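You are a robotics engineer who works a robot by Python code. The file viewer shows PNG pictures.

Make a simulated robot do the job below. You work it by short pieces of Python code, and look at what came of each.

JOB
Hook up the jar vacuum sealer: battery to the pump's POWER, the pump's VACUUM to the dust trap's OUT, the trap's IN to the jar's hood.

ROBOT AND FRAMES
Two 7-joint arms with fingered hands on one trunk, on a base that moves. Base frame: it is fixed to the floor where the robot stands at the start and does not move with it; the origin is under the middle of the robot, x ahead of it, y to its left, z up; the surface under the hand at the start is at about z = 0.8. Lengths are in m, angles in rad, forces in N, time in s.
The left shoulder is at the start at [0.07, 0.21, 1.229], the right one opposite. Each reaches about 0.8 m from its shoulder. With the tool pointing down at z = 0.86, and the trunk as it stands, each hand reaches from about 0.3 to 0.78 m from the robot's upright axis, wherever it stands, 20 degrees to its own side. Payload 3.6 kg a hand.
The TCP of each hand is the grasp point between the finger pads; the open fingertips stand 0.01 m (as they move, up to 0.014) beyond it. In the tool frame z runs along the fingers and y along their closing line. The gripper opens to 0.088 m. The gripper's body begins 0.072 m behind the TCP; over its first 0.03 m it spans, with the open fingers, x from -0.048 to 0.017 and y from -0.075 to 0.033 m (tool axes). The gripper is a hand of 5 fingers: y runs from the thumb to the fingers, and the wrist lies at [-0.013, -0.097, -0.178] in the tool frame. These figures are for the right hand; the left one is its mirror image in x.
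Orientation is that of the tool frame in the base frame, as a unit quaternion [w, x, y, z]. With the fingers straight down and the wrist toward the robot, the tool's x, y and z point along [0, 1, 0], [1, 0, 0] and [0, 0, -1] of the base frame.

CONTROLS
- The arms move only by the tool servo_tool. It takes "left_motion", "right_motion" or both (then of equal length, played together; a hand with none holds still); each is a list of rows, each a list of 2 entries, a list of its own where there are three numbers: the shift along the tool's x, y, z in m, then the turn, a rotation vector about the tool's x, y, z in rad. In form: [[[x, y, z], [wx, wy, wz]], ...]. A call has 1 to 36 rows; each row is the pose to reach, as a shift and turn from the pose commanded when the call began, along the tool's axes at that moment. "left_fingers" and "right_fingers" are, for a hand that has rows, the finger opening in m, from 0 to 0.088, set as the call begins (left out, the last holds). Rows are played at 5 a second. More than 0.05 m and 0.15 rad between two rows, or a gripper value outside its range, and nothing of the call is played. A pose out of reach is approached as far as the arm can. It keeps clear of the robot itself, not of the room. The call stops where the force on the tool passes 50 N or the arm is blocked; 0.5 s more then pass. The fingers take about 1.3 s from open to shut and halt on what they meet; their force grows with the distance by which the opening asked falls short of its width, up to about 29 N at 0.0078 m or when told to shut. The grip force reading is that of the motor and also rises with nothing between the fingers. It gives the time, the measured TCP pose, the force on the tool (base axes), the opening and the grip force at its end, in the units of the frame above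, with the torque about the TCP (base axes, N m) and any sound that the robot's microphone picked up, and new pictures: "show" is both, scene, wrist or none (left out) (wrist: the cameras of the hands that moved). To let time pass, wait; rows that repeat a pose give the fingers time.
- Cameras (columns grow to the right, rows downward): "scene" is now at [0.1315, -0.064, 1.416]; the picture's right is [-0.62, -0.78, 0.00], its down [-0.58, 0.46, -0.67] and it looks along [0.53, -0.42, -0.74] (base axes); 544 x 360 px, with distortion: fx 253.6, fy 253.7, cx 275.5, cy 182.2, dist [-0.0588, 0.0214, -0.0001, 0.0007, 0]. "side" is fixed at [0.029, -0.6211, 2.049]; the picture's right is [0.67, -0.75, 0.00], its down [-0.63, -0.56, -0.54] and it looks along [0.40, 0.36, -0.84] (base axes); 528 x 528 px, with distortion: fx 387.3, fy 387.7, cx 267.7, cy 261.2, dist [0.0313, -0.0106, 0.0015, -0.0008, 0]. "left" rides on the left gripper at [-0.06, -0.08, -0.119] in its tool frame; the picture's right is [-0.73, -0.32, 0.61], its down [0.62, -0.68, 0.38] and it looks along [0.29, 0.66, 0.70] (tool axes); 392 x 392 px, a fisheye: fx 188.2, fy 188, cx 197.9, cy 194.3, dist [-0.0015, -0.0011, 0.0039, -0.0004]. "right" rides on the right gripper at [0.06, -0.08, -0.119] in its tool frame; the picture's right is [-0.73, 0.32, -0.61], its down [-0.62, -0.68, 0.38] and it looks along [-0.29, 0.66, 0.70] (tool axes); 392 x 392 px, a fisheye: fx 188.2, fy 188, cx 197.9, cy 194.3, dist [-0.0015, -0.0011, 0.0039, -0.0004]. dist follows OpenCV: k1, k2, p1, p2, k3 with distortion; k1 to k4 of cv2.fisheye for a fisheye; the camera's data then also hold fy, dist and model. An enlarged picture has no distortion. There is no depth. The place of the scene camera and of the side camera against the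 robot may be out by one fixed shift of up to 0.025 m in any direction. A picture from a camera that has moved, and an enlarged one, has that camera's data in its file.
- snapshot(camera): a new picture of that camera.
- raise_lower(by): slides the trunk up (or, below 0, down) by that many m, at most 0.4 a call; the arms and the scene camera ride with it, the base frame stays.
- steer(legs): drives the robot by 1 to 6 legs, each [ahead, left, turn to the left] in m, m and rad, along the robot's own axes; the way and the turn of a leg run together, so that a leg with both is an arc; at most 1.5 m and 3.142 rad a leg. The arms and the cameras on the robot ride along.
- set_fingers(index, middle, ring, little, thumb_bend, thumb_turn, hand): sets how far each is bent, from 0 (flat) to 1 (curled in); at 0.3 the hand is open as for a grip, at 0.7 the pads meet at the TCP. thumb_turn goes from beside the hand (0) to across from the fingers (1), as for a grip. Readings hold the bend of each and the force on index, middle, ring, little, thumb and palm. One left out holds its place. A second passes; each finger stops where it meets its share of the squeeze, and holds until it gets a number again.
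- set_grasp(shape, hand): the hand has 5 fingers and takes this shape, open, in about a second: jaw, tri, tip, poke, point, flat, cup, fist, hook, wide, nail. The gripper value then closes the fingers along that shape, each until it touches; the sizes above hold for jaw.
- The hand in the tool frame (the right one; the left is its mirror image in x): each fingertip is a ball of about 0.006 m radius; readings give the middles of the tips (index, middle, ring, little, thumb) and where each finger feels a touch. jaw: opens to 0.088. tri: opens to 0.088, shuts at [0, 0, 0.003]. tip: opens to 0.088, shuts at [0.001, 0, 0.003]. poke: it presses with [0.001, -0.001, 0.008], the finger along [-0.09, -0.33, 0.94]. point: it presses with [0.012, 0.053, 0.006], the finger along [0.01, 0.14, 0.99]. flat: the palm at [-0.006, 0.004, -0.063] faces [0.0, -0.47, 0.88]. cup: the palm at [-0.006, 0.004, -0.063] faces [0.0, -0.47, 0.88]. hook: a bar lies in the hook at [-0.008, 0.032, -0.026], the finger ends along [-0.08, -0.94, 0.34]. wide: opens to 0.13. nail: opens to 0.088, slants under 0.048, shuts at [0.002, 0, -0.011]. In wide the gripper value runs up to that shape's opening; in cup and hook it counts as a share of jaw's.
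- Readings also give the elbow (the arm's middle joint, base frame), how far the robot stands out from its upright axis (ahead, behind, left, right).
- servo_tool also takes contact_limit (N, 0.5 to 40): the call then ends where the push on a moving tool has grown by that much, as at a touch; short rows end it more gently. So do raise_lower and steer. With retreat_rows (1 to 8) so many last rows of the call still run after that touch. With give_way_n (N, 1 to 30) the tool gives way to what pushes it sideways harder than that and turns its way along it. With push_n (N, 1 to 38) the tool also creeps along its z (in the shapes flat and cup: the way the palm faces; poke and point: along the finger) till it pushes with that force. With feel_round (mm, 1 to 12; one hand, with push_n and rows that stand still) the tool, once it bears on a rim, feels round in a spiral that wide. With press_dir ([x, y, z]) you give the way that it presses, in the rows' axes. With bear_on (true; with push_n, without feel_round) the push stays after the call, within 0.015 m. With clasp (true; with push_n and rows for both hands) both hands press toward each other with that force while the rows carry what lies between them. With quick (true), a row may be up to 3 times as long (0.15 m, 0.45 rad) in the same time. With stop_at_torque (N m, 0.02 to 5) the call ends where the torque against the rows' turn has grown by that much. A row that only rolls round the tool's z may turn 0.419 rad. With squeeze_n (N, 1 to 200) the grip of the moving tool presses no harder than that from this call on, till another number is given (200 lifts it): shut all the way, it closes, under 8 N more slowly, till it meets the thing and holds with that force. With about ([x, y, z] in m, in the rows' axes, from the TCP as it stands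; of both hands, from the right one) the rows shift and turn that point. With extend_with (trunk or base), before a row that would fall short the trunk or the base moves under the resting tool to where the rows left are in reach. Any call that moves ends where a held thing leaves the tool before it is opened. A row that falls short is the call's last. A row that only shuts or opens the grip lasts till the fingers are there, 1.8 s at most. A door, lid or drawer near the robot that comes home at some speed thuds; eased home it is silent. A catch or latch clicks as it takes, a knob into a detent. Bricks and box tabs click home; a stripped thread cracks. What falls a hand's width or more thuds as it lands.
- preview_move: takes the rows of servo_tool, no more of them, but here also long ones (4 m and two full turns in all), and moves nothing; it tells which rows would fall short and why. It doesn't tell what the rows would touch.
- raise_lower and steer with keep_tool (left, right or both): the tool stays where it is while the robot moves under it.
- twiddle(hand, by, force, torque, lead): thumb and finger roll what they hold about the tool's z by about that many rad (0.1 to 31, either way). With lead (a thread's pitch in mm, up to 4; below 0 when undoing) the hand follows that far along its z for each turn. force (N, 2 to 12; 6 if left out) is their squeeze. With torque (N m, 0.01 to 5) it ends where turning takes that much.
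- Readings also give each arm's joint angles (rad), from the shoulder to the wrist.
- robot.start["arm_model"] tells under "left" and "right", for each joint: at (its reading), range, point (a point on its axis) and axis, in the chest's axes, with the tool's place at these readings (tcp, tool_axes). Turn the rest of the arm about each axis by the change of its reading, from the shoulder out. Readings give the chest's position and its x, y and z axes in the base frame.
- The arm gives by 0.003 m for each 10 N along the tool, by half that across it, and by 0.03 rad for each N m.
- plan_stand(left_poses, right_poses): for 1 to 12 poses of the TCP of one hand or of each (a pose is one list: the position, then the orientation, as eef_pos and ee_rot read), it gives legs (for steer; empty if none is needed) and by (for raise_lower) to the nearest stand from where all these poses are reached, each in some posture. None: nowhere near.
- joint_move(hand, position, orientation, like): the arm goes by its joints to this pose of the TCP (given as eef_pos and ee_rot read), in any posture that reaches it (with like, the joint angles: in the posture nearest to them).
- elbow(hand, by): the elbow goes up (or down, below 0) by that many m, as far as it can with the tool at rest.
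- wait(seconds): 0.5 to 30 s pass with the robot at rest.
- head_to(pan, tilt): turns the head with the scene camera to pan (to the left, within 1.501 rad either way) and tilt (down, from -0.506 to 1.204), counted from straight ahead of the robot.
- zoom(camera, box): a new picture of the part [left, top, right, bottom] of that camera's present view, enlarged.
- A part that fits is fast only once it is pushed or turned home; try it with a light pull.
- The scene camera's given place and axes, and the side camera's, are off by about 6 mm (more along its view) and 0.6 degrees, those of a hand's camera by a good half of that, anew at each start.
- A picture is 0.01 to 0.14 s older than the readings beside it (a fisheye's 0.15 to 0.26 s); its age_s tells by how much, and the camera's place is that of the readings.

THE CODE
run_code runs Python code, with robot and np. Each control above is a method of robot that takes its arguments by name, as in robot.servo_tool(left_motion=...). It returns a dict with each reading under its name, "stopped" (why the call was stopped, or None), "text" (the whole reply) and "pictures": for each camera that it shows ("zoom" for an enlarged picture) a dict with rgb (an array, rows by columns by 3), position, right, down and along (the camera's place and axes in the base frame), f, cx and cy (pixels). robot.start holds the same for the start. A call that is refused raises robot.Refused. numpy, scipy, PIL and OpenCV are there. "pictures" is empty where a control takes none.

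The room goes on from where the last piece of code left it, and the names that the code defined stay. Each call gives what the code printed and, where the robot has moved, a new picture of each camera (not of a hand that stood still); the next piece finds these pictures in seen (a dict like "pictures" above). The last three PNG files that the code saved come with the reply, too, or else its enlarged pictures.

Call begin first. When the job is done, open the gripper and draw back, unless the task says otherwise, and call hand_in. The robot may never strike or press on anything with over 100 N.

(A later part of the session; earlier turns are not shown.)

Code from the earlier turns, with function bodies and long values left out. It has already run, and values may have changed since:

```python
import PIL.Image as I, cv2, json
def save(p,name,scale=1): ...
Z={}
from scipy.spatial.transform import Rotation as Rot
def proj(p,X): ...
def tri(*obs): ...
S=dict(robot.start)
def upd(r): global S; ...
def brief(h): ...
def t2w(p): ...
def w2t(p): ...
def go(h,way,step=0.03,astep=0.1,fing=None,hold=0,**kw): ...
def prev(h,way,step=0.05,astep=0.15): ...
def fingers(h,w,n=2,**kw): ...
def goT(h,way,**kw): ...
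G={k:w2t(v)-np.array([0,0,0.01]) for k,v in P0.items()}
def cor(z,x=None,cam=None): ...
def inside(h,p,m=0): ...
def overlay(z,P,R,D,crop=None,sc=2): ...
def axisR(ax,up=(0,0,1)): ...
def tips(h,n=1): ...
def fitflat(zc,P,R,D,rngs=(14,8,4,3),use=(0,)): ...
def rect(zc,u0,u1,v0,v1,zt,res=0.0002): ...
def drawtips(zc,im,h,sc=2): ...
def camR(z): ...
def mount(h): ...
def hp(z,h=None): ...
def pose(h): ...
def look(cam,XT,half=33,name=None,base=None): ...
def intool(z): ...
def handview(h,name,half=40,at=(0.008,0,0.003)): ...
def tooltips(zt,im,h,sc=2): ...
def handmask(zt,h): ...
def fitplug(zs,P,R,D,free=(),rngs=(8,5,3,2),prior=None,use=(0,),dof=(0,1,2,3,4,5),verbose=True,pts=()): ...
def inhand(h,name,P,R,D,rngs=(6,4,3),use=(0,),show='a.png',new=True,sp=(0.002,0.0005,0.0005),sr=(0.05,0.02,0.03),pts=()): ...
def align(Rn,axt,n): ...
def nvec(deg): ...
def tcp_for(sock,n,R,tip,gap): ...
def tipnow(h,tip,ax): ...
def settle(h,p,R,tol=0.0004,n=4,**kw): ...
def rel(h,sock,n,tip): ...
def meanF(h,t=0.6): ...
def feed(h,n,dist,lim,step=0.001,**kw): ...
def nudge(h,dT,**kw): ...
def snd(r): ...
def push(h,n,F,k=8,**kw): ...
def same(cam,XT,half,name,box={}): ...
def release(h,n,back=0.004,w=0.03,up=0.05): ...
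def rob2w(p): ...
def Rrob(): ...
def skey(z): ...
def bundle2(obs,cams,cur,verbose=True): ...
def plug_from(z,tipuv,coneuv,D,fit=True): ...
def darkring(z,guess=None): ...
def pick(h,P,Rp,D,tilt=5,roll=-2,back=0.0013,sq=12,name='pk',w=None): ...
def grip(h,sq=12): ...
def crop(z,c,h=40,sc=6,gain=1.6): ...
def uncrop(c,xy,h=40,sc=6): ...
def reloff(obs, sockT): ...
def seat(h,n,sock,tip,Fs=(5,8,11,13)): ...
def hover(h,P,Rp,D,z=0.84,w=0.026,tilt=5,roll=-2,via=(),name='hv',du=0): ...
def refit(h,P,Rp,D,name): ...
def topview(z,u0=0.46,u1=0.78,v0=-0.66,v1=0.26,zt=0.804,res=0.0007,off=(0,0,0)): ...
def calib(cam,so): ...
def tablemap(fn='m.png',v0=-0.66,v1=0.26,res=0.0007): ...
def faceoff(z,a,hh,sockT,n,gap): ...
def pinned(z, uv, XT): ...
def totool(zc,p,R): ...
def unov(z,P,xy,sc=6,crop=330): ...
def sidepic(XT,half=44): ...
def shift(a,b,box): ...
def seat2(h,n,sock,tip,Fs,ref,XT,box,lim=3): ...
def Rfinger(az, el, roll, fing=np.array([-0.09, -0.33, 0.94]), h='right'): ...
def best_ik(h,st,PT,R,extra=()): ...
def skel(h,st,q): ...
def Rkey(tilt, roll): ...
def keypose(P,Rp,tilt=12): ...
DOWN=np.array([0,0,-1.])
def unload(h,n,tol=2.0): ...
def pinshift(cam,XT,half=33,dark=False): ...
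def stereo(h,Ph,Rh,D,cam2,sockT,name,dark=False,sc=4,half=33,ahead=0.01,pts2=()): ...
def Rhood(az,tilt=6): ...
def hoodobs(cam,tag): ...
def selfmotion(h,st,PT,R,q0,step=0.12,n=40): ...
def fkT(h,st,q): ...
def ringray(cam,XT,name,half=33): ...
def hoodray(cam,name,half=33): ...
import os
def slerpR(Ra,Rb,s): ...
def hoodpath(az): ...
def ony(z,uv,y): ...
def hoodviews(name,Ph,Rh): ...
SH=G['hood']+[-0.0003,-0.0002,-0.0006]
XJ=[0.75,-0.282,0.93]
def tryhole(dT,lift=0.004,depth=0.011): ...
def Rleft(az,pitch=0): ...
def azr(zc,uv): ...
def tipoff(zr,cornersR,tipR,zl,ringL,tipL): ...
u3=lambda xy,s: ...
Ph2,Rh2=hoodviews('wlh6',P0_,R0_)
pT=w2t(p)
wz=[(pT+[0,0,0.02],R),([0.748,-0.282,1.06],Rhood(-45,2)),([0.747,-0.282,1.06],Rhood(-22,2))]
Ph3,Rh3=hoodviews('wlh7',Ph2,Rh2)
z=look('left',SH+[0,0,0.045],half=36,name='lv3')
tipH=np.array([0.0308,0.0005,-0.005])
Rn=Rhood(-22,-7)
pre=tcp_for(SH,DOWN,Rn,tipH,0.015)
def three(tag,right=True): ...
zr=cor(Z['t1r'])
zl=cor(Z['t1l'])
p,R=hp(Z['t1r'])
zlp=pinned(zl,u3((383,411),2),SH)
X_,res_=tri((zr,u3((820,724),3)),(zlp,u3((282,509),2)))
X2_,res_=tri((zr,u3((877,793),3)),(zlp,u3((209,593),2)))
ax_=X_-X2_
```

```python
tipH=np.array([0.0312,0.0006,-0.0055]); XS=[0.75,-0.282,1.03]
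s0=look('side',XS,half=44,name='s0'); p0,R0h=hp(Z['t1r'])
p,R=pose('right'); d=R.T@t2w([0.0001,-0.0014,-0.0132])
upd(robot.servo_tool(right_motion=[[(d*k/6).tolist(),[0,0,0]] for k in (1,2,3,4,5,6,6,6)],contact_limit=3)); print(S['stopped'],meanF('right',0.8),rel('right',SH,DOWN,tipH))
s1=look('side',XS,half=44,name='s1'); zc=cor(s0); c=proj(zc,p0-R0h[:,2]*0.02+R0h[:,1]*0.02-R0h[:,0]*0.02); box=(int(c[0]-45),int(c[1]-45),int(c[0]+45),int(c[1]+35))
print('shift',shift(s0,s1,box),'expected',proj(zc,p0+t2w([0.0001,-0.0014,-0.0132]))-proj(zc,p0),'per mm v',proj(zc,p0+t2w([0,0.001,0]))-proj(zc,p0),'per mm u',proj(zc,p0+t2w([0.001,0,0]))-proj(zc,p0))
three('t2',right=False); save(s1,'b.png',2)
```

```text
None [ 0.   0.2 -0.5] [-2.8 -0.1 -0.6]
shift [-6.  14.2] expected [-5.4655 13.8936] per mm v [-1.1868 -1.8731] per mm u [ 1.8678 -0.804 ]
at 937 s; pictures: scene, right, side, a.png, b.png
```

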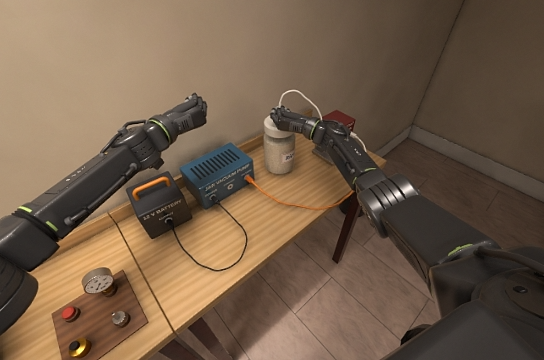

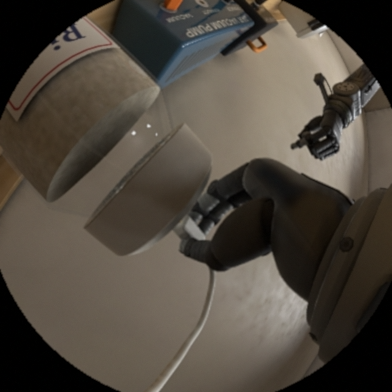

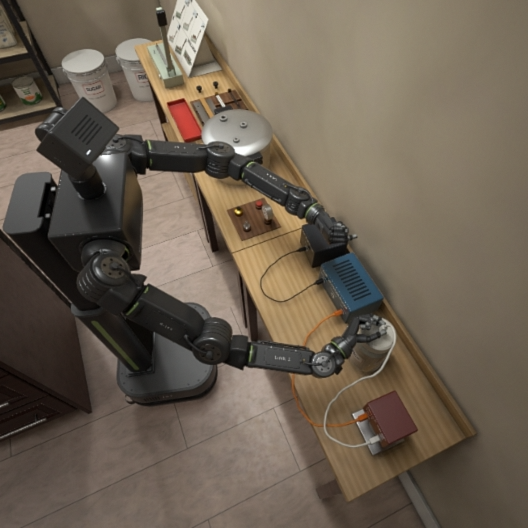

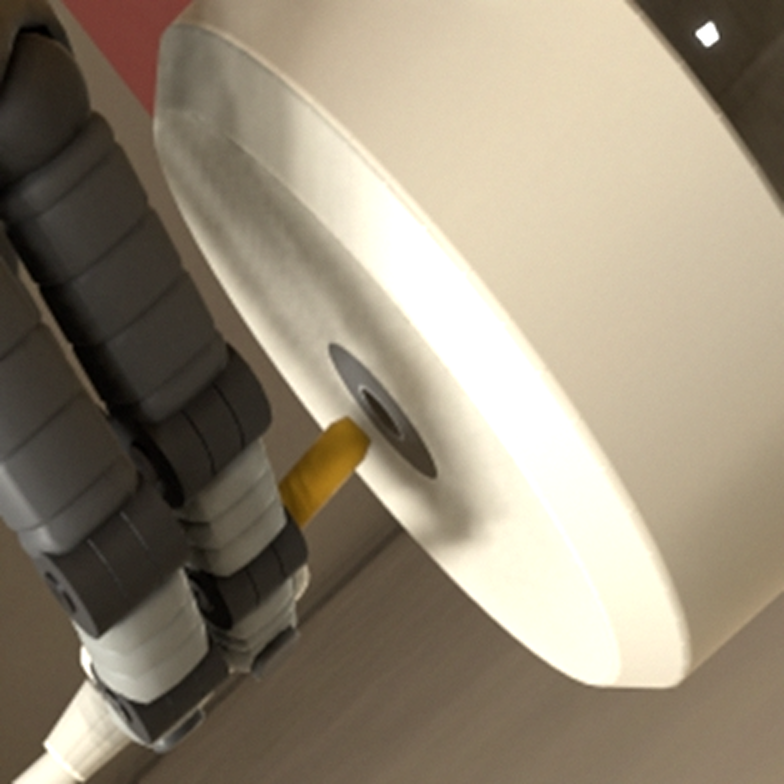

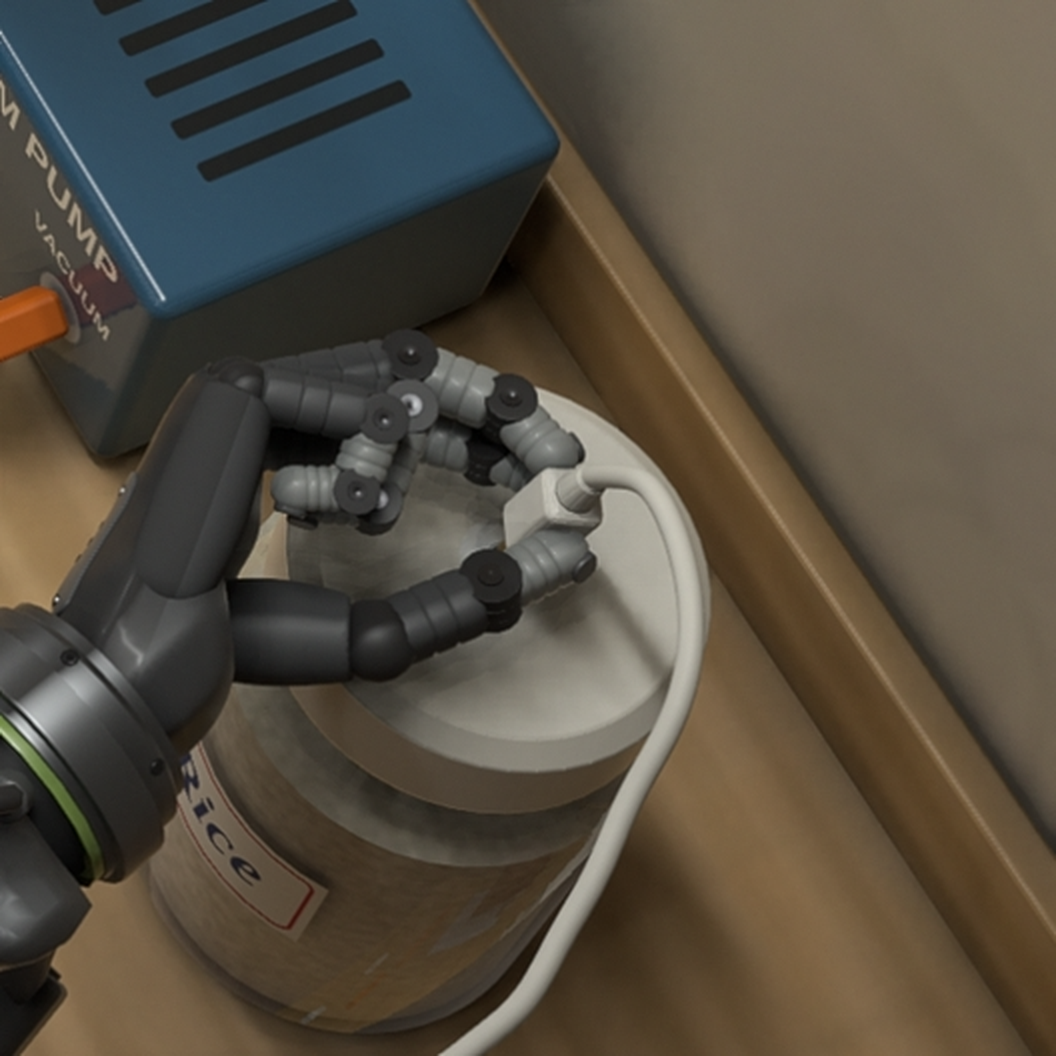

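```python
refJ=sidepic(XJ); BOXJ=(120,300,230,440)
r=feed('right',DOWN,0.009,2.8); print(r['stopped'],snd(r)); print(rel('right',SH,DOWN,tipH),meanF('right'),S['right_finger forces'],S['right_moment'],shift(refJ,sidepic(XJ),BOXJ))
three('t3',right=False); z=look('left',SH+[-0.02,0,0.012],half=40); I.fromarray(cv2.resize(np.clip(np.asarray(z['rgb'])*1.5,0,255).astype(np.uint8),None,fx=2.5,fy=2.5,interpolation=cv2.INTER_CUBIC)).save('b.png')
```

```text
None []
[ 3.4 -1.1 -0.8] [0.2 0.6 2.9] [7.8, 6.7, 0.0, 0.0, 13.6, 0.0] [0.02, -0.03, -0.05] [0.1 0. ]
at 939 s; pictures: scene, right, side, a.png, b.png
```

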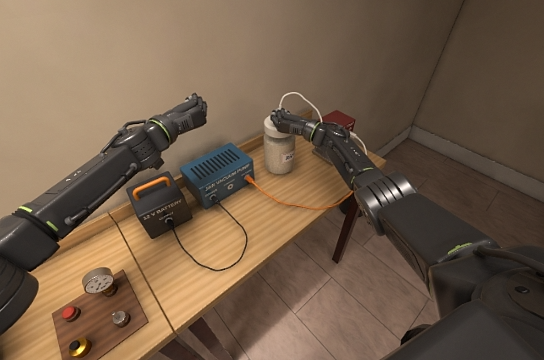

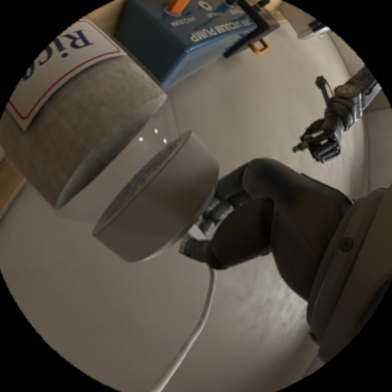

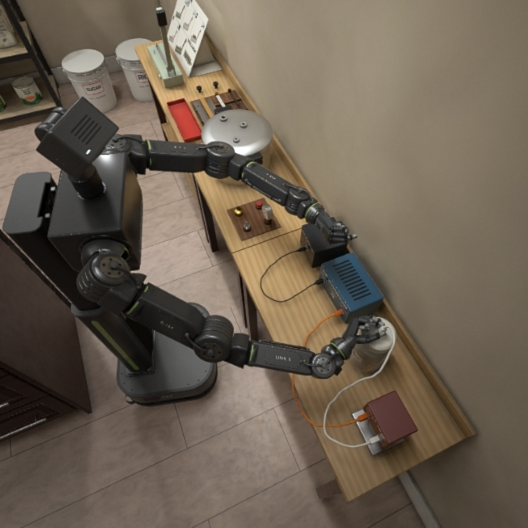

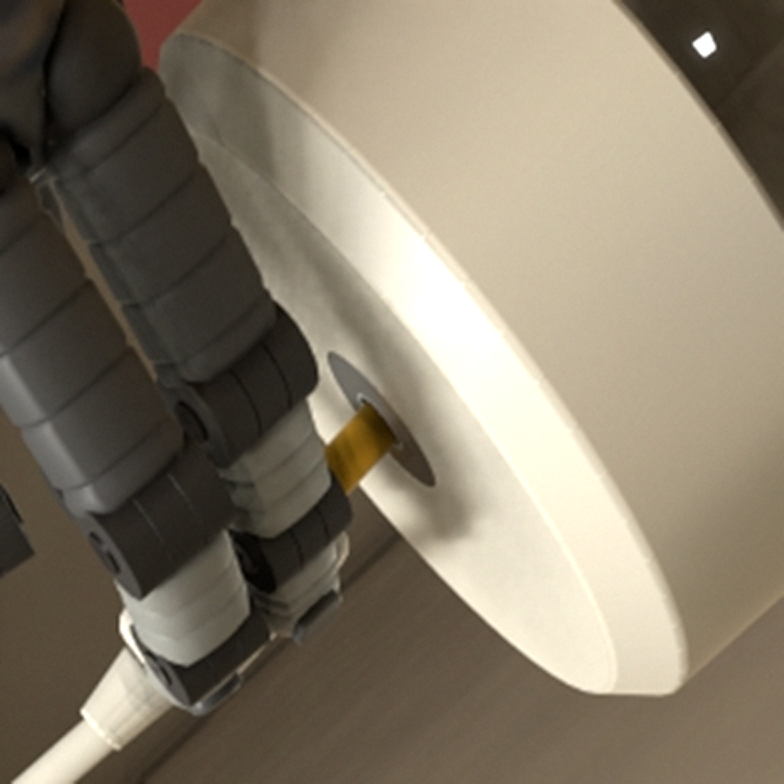

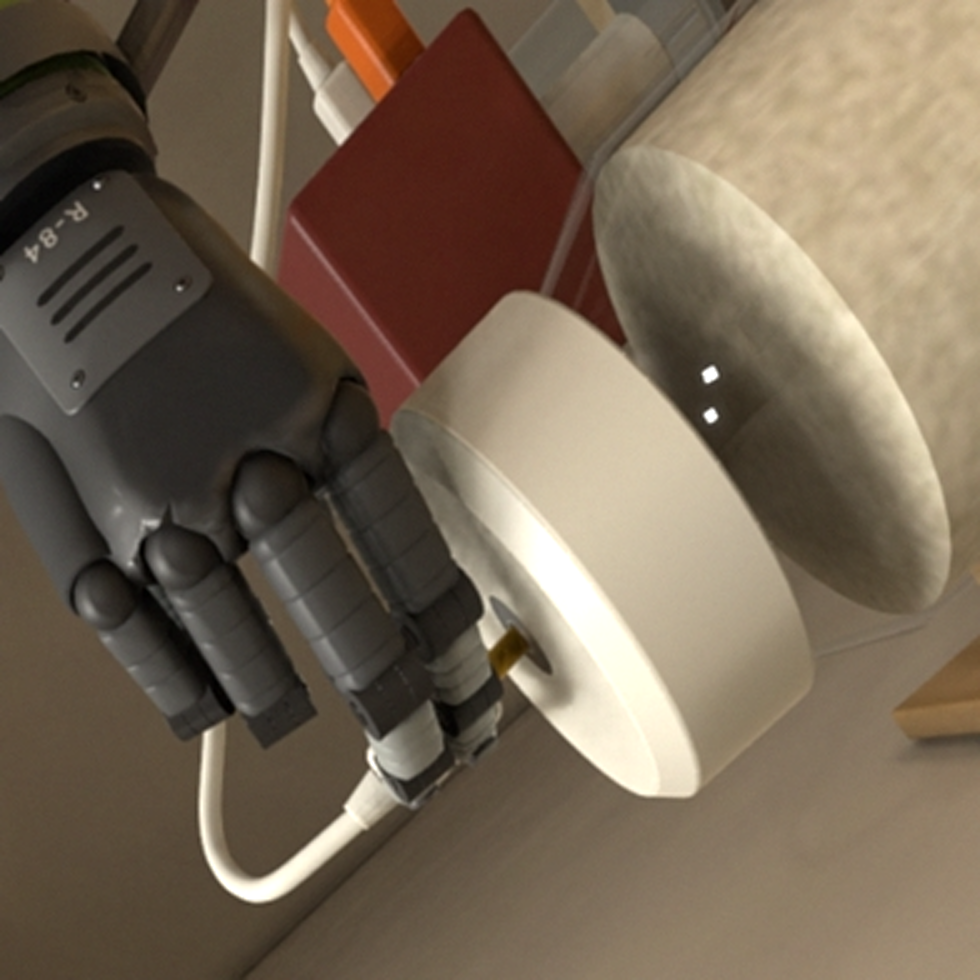

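```python
def pushrows(h,way,F,n=DOWN,step=0.001,astep=0.015,hold=3):
    p,R=pose(h); return go(h,way,step=step,astep=astep,hold=hold,push_n=F,press_dir=(R.T@n).tolist())
p,R=pose('right'); tw=p+R@tipH; zh=R[:,2]*[1,1,0]; zh/=np.linalg.norm(zh)
R1_=Rot.from_rotvec(zh*np.radians(-2.5)).as_matrix()@R; p1_=tw-R1_@tipH-zh*0.0025
cH=np.array([0.002,-0.001,0.003]); R2_=R1_@Rot.from_euler('y',np.radians(4)).as_matrix(); p2_=p1_+R1_@cH-R2_@cH
r=pushrows('right',[(p2_,R2_)],3); print(r['stopped'],snd(r),meanF('right'),S['right_finger forces'],S['right_moment'],shift(refJ,sidepic(XJ),BOXJ)); brief('right')
Ph4,Rh4=hoodviews('wlh8',Ph3,Rh3); os.replace('a.png','c.png')
z=look('left',SH+[0,0,0.015],half=24); I.fromarray(cv2.resize(np.clip(np.asarray(z['rgb'])*1.5,0,255).astype(np.uint8),None,fx=2.5,fy=2.5,interpolation=cv2.INTER_CUBIC)).save('b.png')
```

```text
None [] [2.  0.1 2.8] [6.8, 7.2, 0.1, 0.1, 13.0, 0.0] [0.02, -0.08, -0.03] [0.  0.1]
right T [ 0.7491 -0.281   1.0218] F [0.9, -0.4, 3.7] M [0.02, -0.08, -0.03] w 0.0094 g 14.3 stop None
n [46] med res 0.4
in hand [ 0.002  -0.0012  0.0027] [ 0.9777 -0.0014 -0.21  ] [ 0.0307 -0.0013 -0.0035]
at 942 s; pictures: scene, right, side, c.png, b.png
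```

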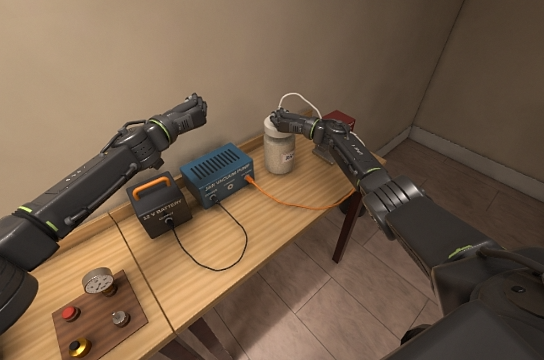

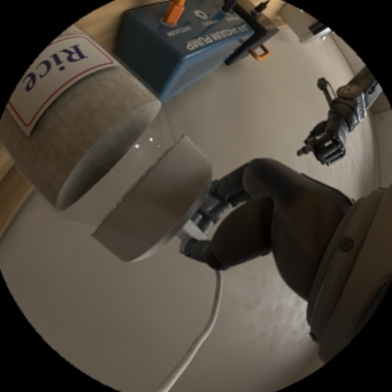

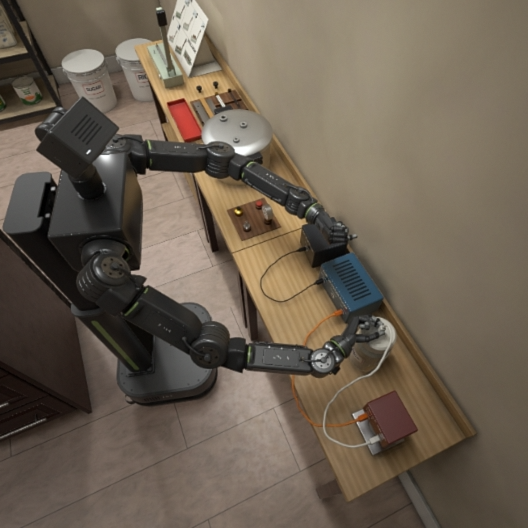

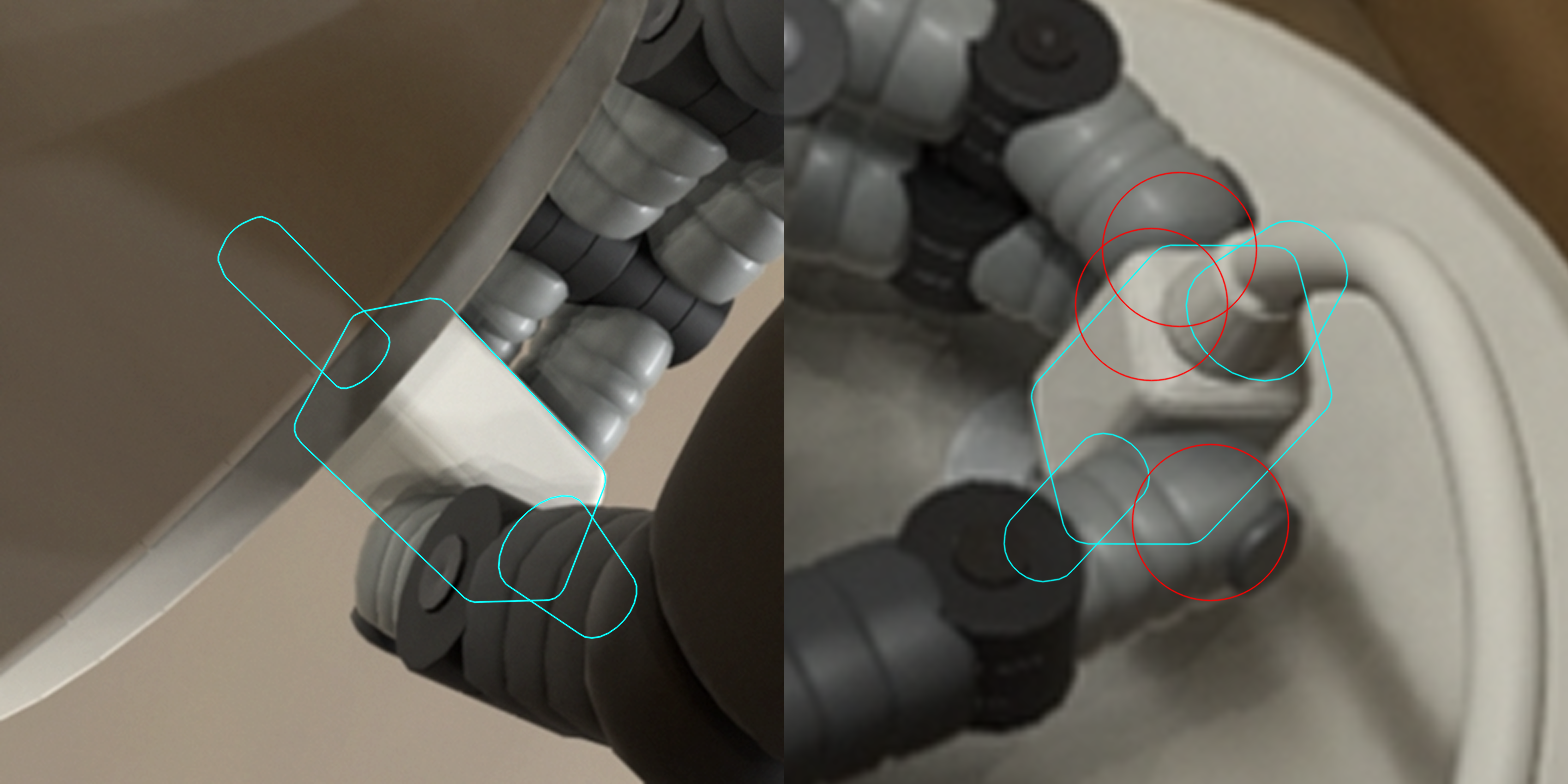

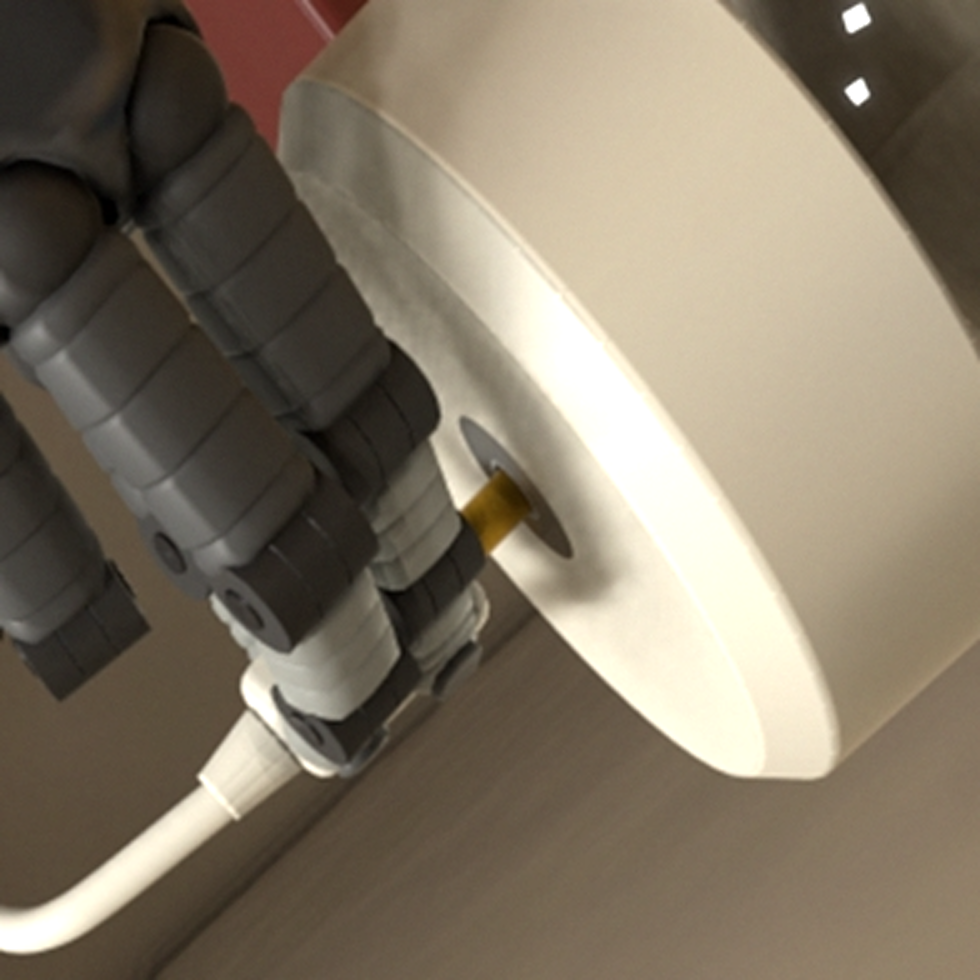

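```python
fingers('right',0.0,n=4,squeeze_n=9); print(S['right_finger forces'],meanF('right'))
def upright(dz,dp,F):
    p,R=pose('right'); zh=R[:,2]*[1,1,0]; zh/=np.linalg.norm(zh)
    R2_=R@Rot.from_euler('y',np.radians(dp)).as_matrix(); p2_=p+R@cH-R2_@cH-zh*dz
    r=pushrows('right',[(p2_,R2_)],F); print(r['stopped'],snd(r),meanF('right'),S['right_finger forces'],S['right_moment'],shift(refJ,sidepic(XJ),BOXJ)); brief('right')
    p,R=pose('right'); print('hand tilt',np.degrees(np.arcsin(-R[2,2])).round(1))
def lview(fn='b.png'):
    z=look('left',SH+[0,0,0.015],half=24,name='lv'); I.fromarray(cv2.resize(np.clip(np.asarray(z['rgb'])*1.5,0,255).astype(np.uint8),None,fx=2.5,fy=2.5,interpolation=cv2.INTER_CUBIC)).save(fn)
upright(0.0025,3,3.5); lview()
```

```text
[4.1, 3.8, 0.0, 0.0, 7.8, 0.0] [ 0.5 -0.   2.2]
None [] [1.  0.4 2.2] [4.6, 3.4, 0.0, 0.0, 7.5, 0.1] [-0.04, -0.04, 0.02] [0. 0.]
right T [ 0.7467 -0.2794  1.0197] F [0.2, -0.3, 3.1] M [-0.04, -0.04, 0.02] w 0.0091 g 8.2 stop None
hand tilt -0.2
at 946 s; pictures: scene, side, b.png
```

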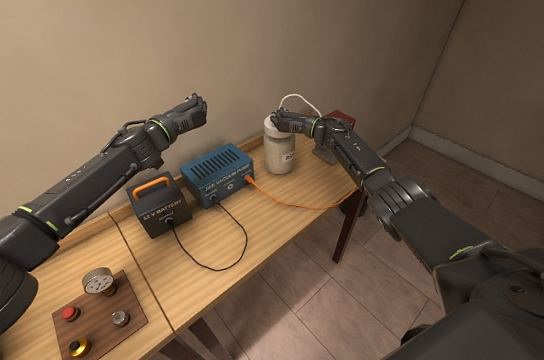

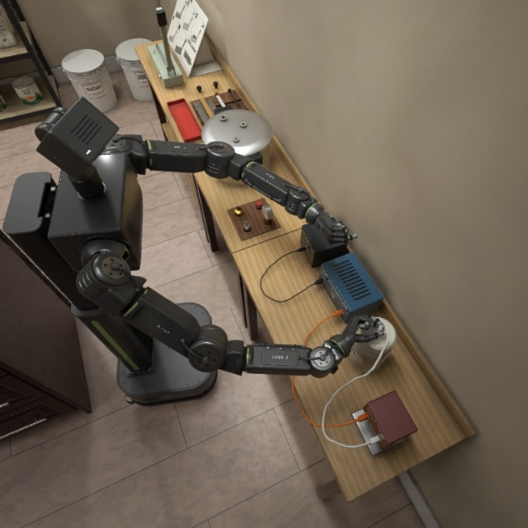

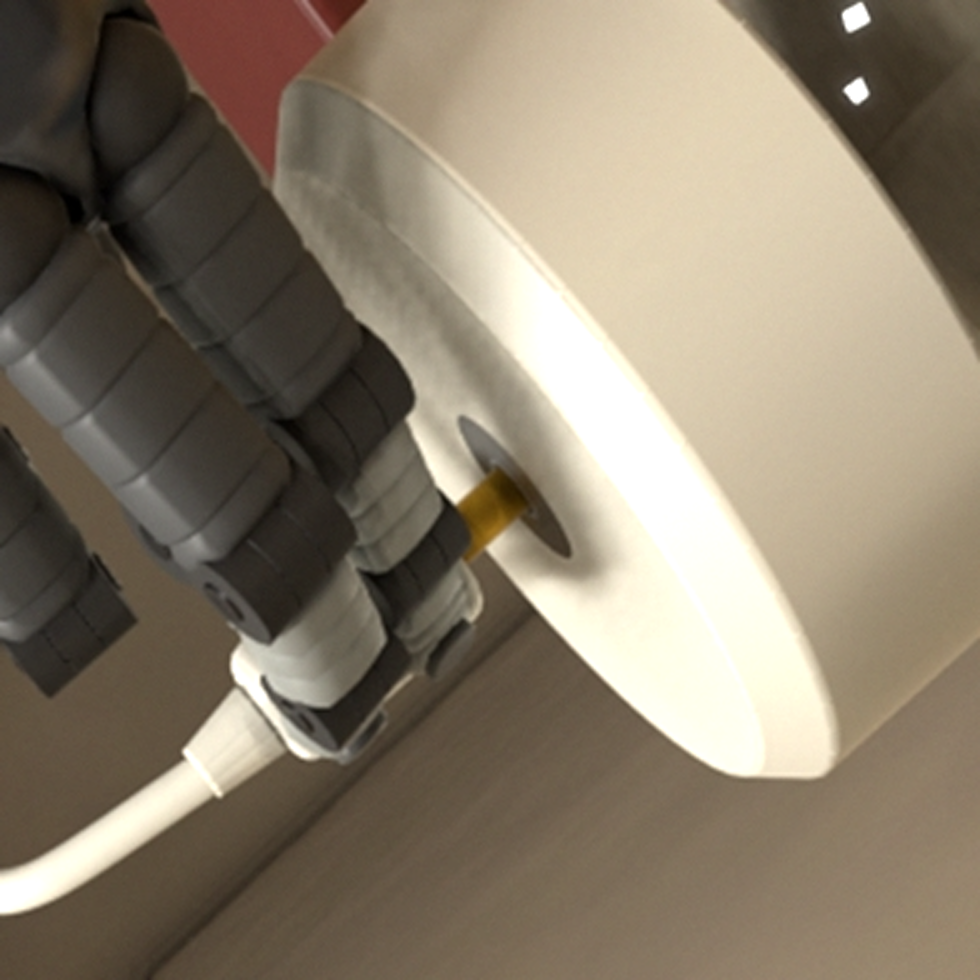

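```python
upright(0.0017,3.5,4); lview('a.png')
r=push('right',DOWN,5,k=10); print(r['stopped'],snd(r),meanF('right'),S['right_finger forces'],S['right_moment'],shift(refJ,sidepic(XJ),BOXJ)); brief('right'); lview()
Ph4,Rh4=hoodviews('wlh9',np.array([0.002,-0.0012,0.0025]),align(Rh3,np.array([1.,0,0]),np.array([1,0,0.05])/np.linalg.norm([1,0,0.05])))
```

```text
None [] [1.6 0.2 3.3] [4.6, 3.5, 0.0, 0.1, 7.6, 0.0] [-0.04, -0.06, -0.02] [-0.  0.]
right T [ 0.7447 -0.2807  1.0186] F [1.0, -1.0, 3.0] M [-0.04, -0.06, -0.02] w 0.0093 g 9.2 stop None
hand tilt 3.3
None [] [ 1.5 -0.2  4.4] [4.4, 3.8, 0.1, 0.0, 7.6, 0.0] [-0.02, -0.04, -0.01] [-0.  0.]
right T [ 0.7447 -0.2807  1.0198] F [1.0, -0.8, 4.1] M [-0.02, -0.04, -0.01] w 0.0093 g 9.2 stop None
n [60] med res 0.49
in hand [ 0.0005 -0.001   0.0039] [0.9983 0.0067 0.0575] [ 0.0297 -0.0008  0.0056]
at 951 s; pictures: scene, right, side, b.png, a.png
```

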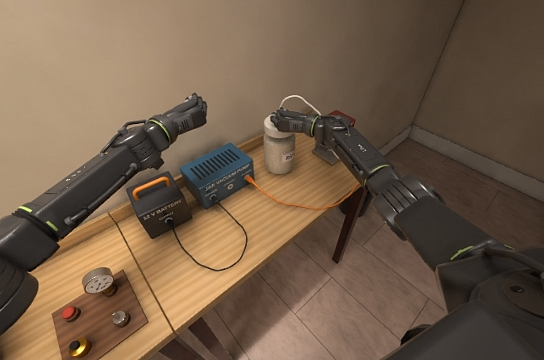

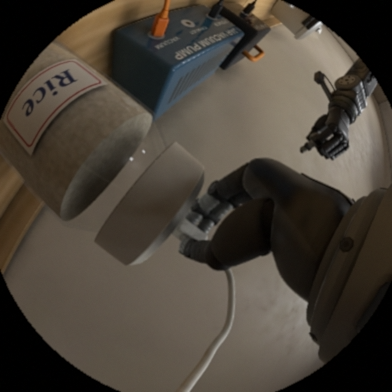

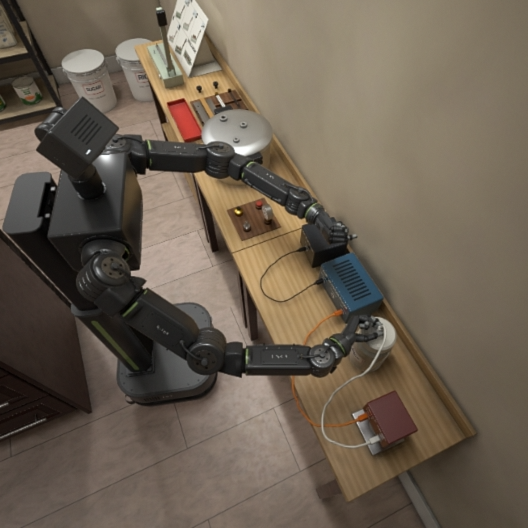

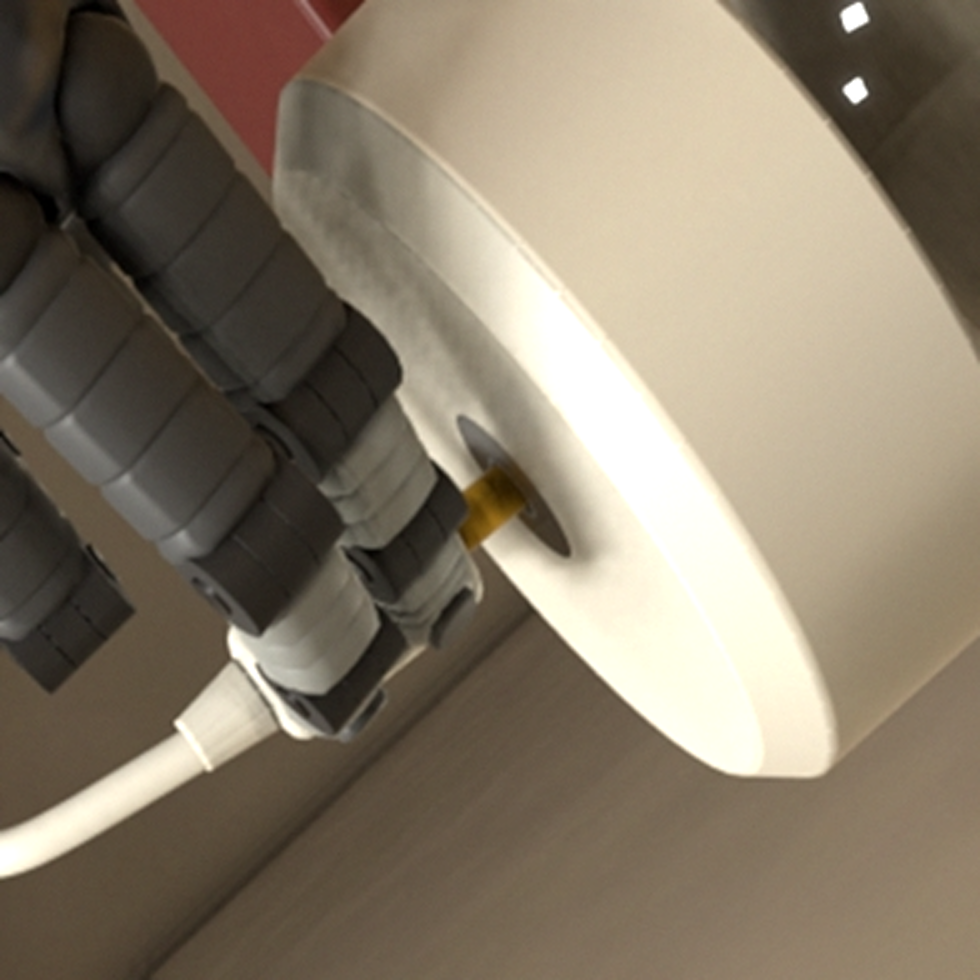

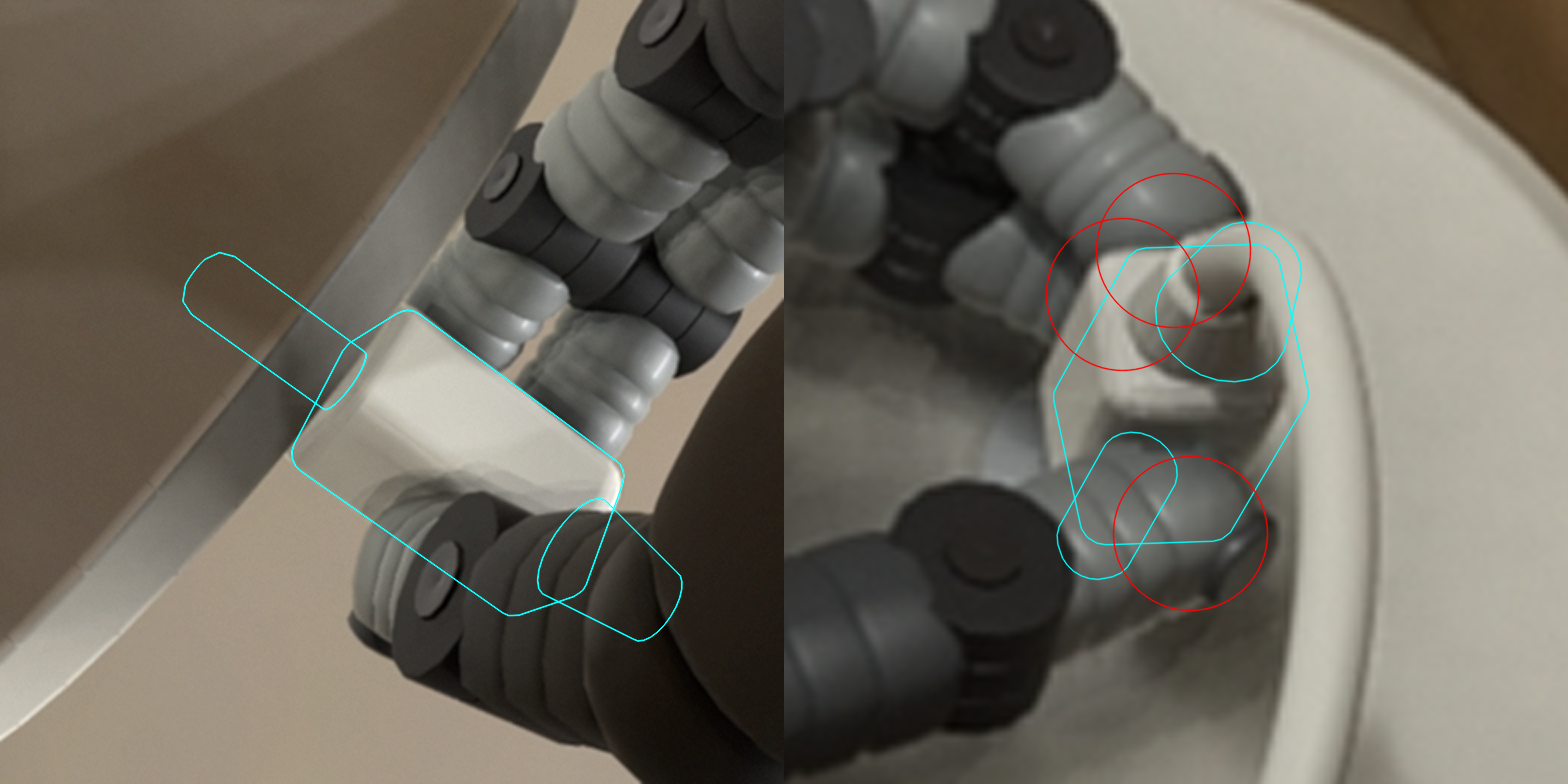

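```python
cH=np.array([0.0,-0.001,0.003]); upright(-0.0003,5,3.5); lview('a.png')
z=look('side',SH+[0,0,0.03],half=30,name='sv'); zc=cor(z); im=cv2.resize(np.asarray(z['rgb']).astype(np.uint8),None,fx=2,fy=2,interpolation=cv2.INTER_CUBIC)
for hgt in(0,0.0375,0.0475):
    uv=proj(zc,t2w(G['hood']+[0,0,hgt])); cv2.drawMarker(im,tuple(int((x+0.5)*2) for x in uv),(255,0,0),0,10,1)
I.fromarray(im).save('b.png')
```

```text
None [] [ 1.4 -0.6  3.5] [4.3, 3.7, 0.0, 0.0, 7.8, 0.0] [-0.05, -0.01, 0.01] [-0.  0.]
right T [ 0.7454 -0.2807  1.0176] F [0.8, -1.1, 3.6] M [-0.05, -0.01, 0.01] w 0.0093 g 9.3 stop None
hand tilt 8.5
at 954 s; pictures: scene, right, side, a.png, b.png
```

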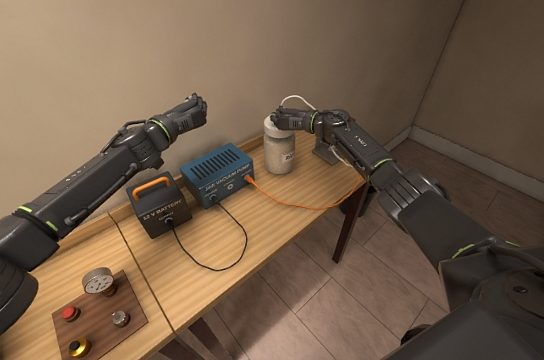

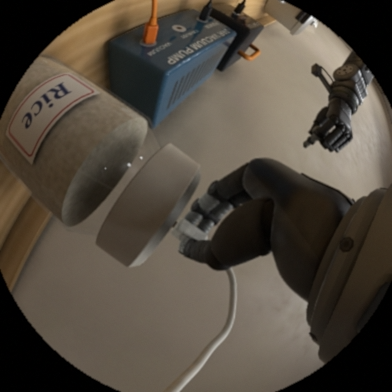

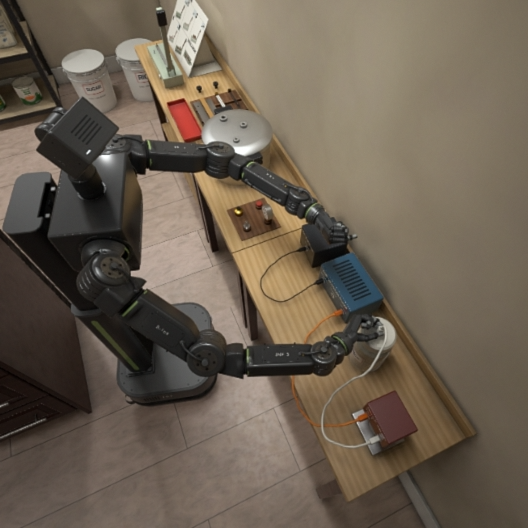

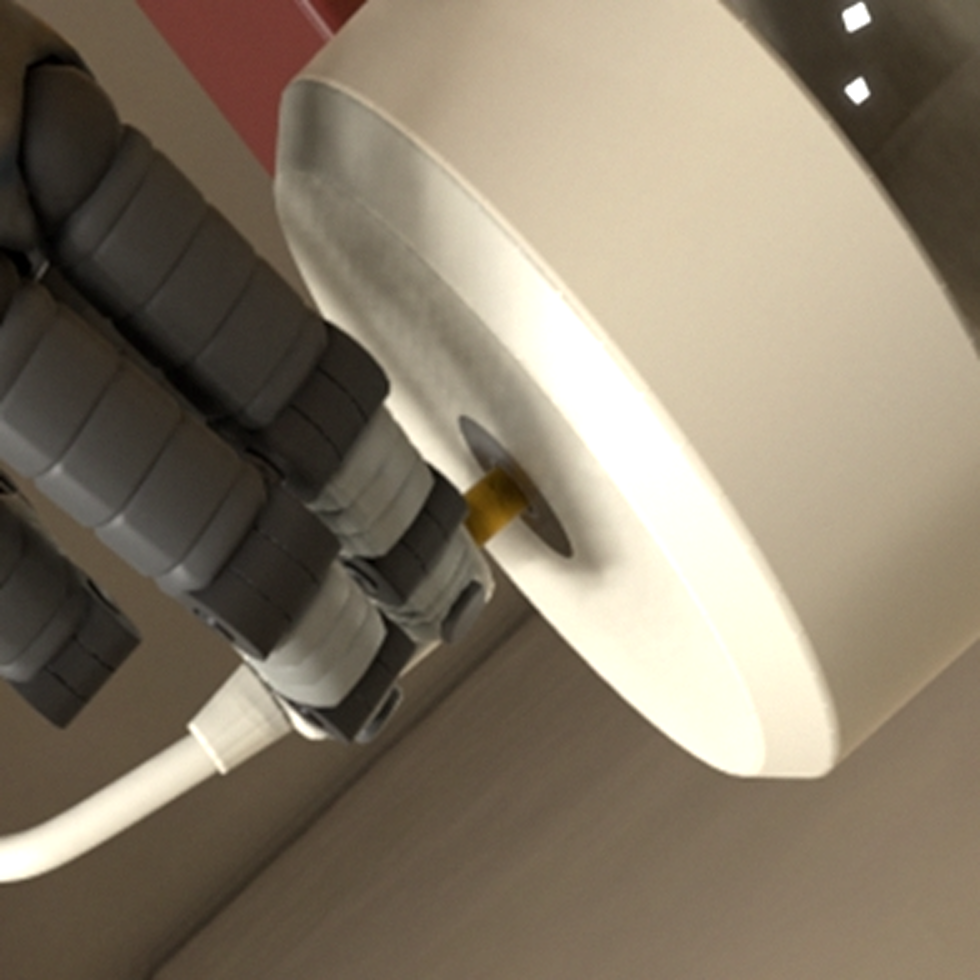

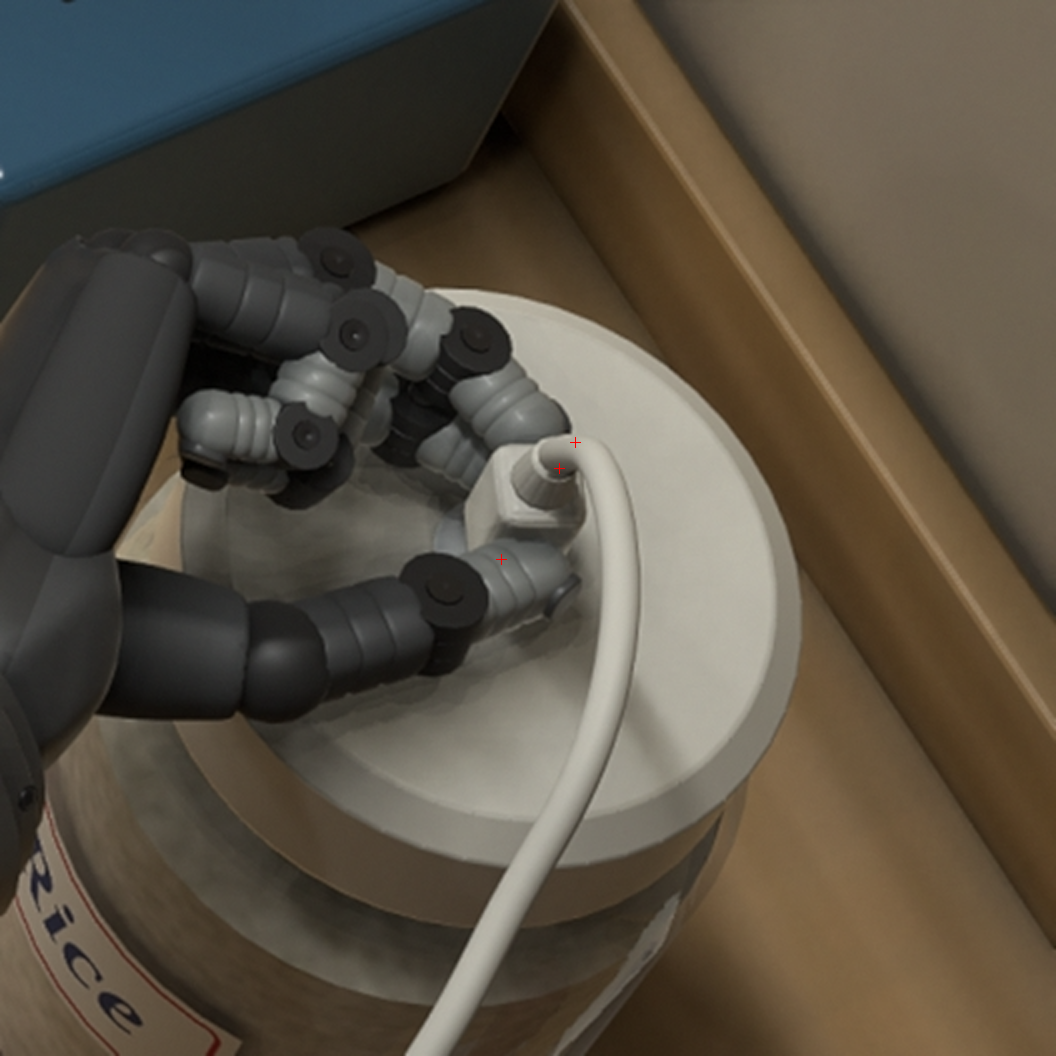

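```python
def lean(coneL,coneS,ringL=(515,487)):
    zl=pinned(cor(Z['lv']),u3(ringL,2.5),G['hood']); zs=cor(Z['sv'])
    X_,res_=tri((zl,u3(coneL,2.5)),(zs,u3(coneS,2))); d=w2t(X_)-G['hood']; print('cone end rel',(d*1000).round(1),res_,'depth',round(52.6-np.linalg.norm(d)*1000,1)); return d
d=lean((207,748),(556,458))
```

```text
cone end rel [-3.2 -0.4 45.1] [0.0001, 0.0001] depth 7.4
at 954 s; pictures: none, as the robot has not moved
```

```python
p,R=pose('right')
r=pushrows('right',[(p+t2w([0.0016,0.0002,0]),R)],4.5,hold=6); print(r['stopped'],snd(r),meanF('right'),S['right_finger forces'],S['right_moment'],shift(refJ,sidepic(XJ),BOXJ)); brief('right')
fingers('right',0.0,n=5,squeeze_n=14.5); print(S['right_finger forces'],meanF('right'),S['right_fingertips'])
def sview(fn='b.png'):
    z=look('side',SH+[0,0,0.03],half=30,name='sv'); zc=cor(z); im=cv2.resize(np.asarray(z['rgb']).astype(np.uint8),None,fx=2,fy=2,interpolation=cv2.INTER_CUBIC)
    for hgt in(0,0.0366,0.042):
        uv=proj(zc,t2w(G['hood']+[0,0,hgt])); cv2.drawMarker(im,tuple(int((x+0.5)*2) for x in uv),(255,0,0),0,10,1)
    I.fromarray(im).save(fn)
Ph4,Rh4=hoodviews('wlh10',np.array([0.0,-0.001,0.0035]),align(Rh3,np.array([1.,0,0]),np.array([1,0,0.15])/np.linalg.norm([1,0,0.15]))); os.replace('a.png','c.png')
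lview('a.png'); sview()
```

```text
None [] [ 0.5 -0.9  2.7] [4.1, 3.8, 0.0, 0.0, 8.1, 0.0] [-0.01, -0.03, 0.03] [-0.1 -0. ]
right T [ 0.7459 -0.2806  1.0168] F [0.9, -0.4, 3.1] M [-0.01, -0.03, 0.03] w 0.0093 g 9.3 stop None
[6.9, 6.3, 0.0, 0.0, 13.5, 0.0] [ 0.5 -1.2  1.6] [[0.0063, 0.0087, 0.0035], [-0.0067, 0.009, 0.0035], [-0.0206, -0.0034, -0.0547], [-0.0315, -0.0046, -0.0591], [-0.0006, -0.0126, 0.0025]]
n [65] med res 0.4
in hand [ 0.0014 -0.0012  0.0036] [0.9957 0.0064 0.0926] [ 0.0306 -0.001   0.0063]
at 958 s; pictures: scene, side, c.png, a.png, b.png
```

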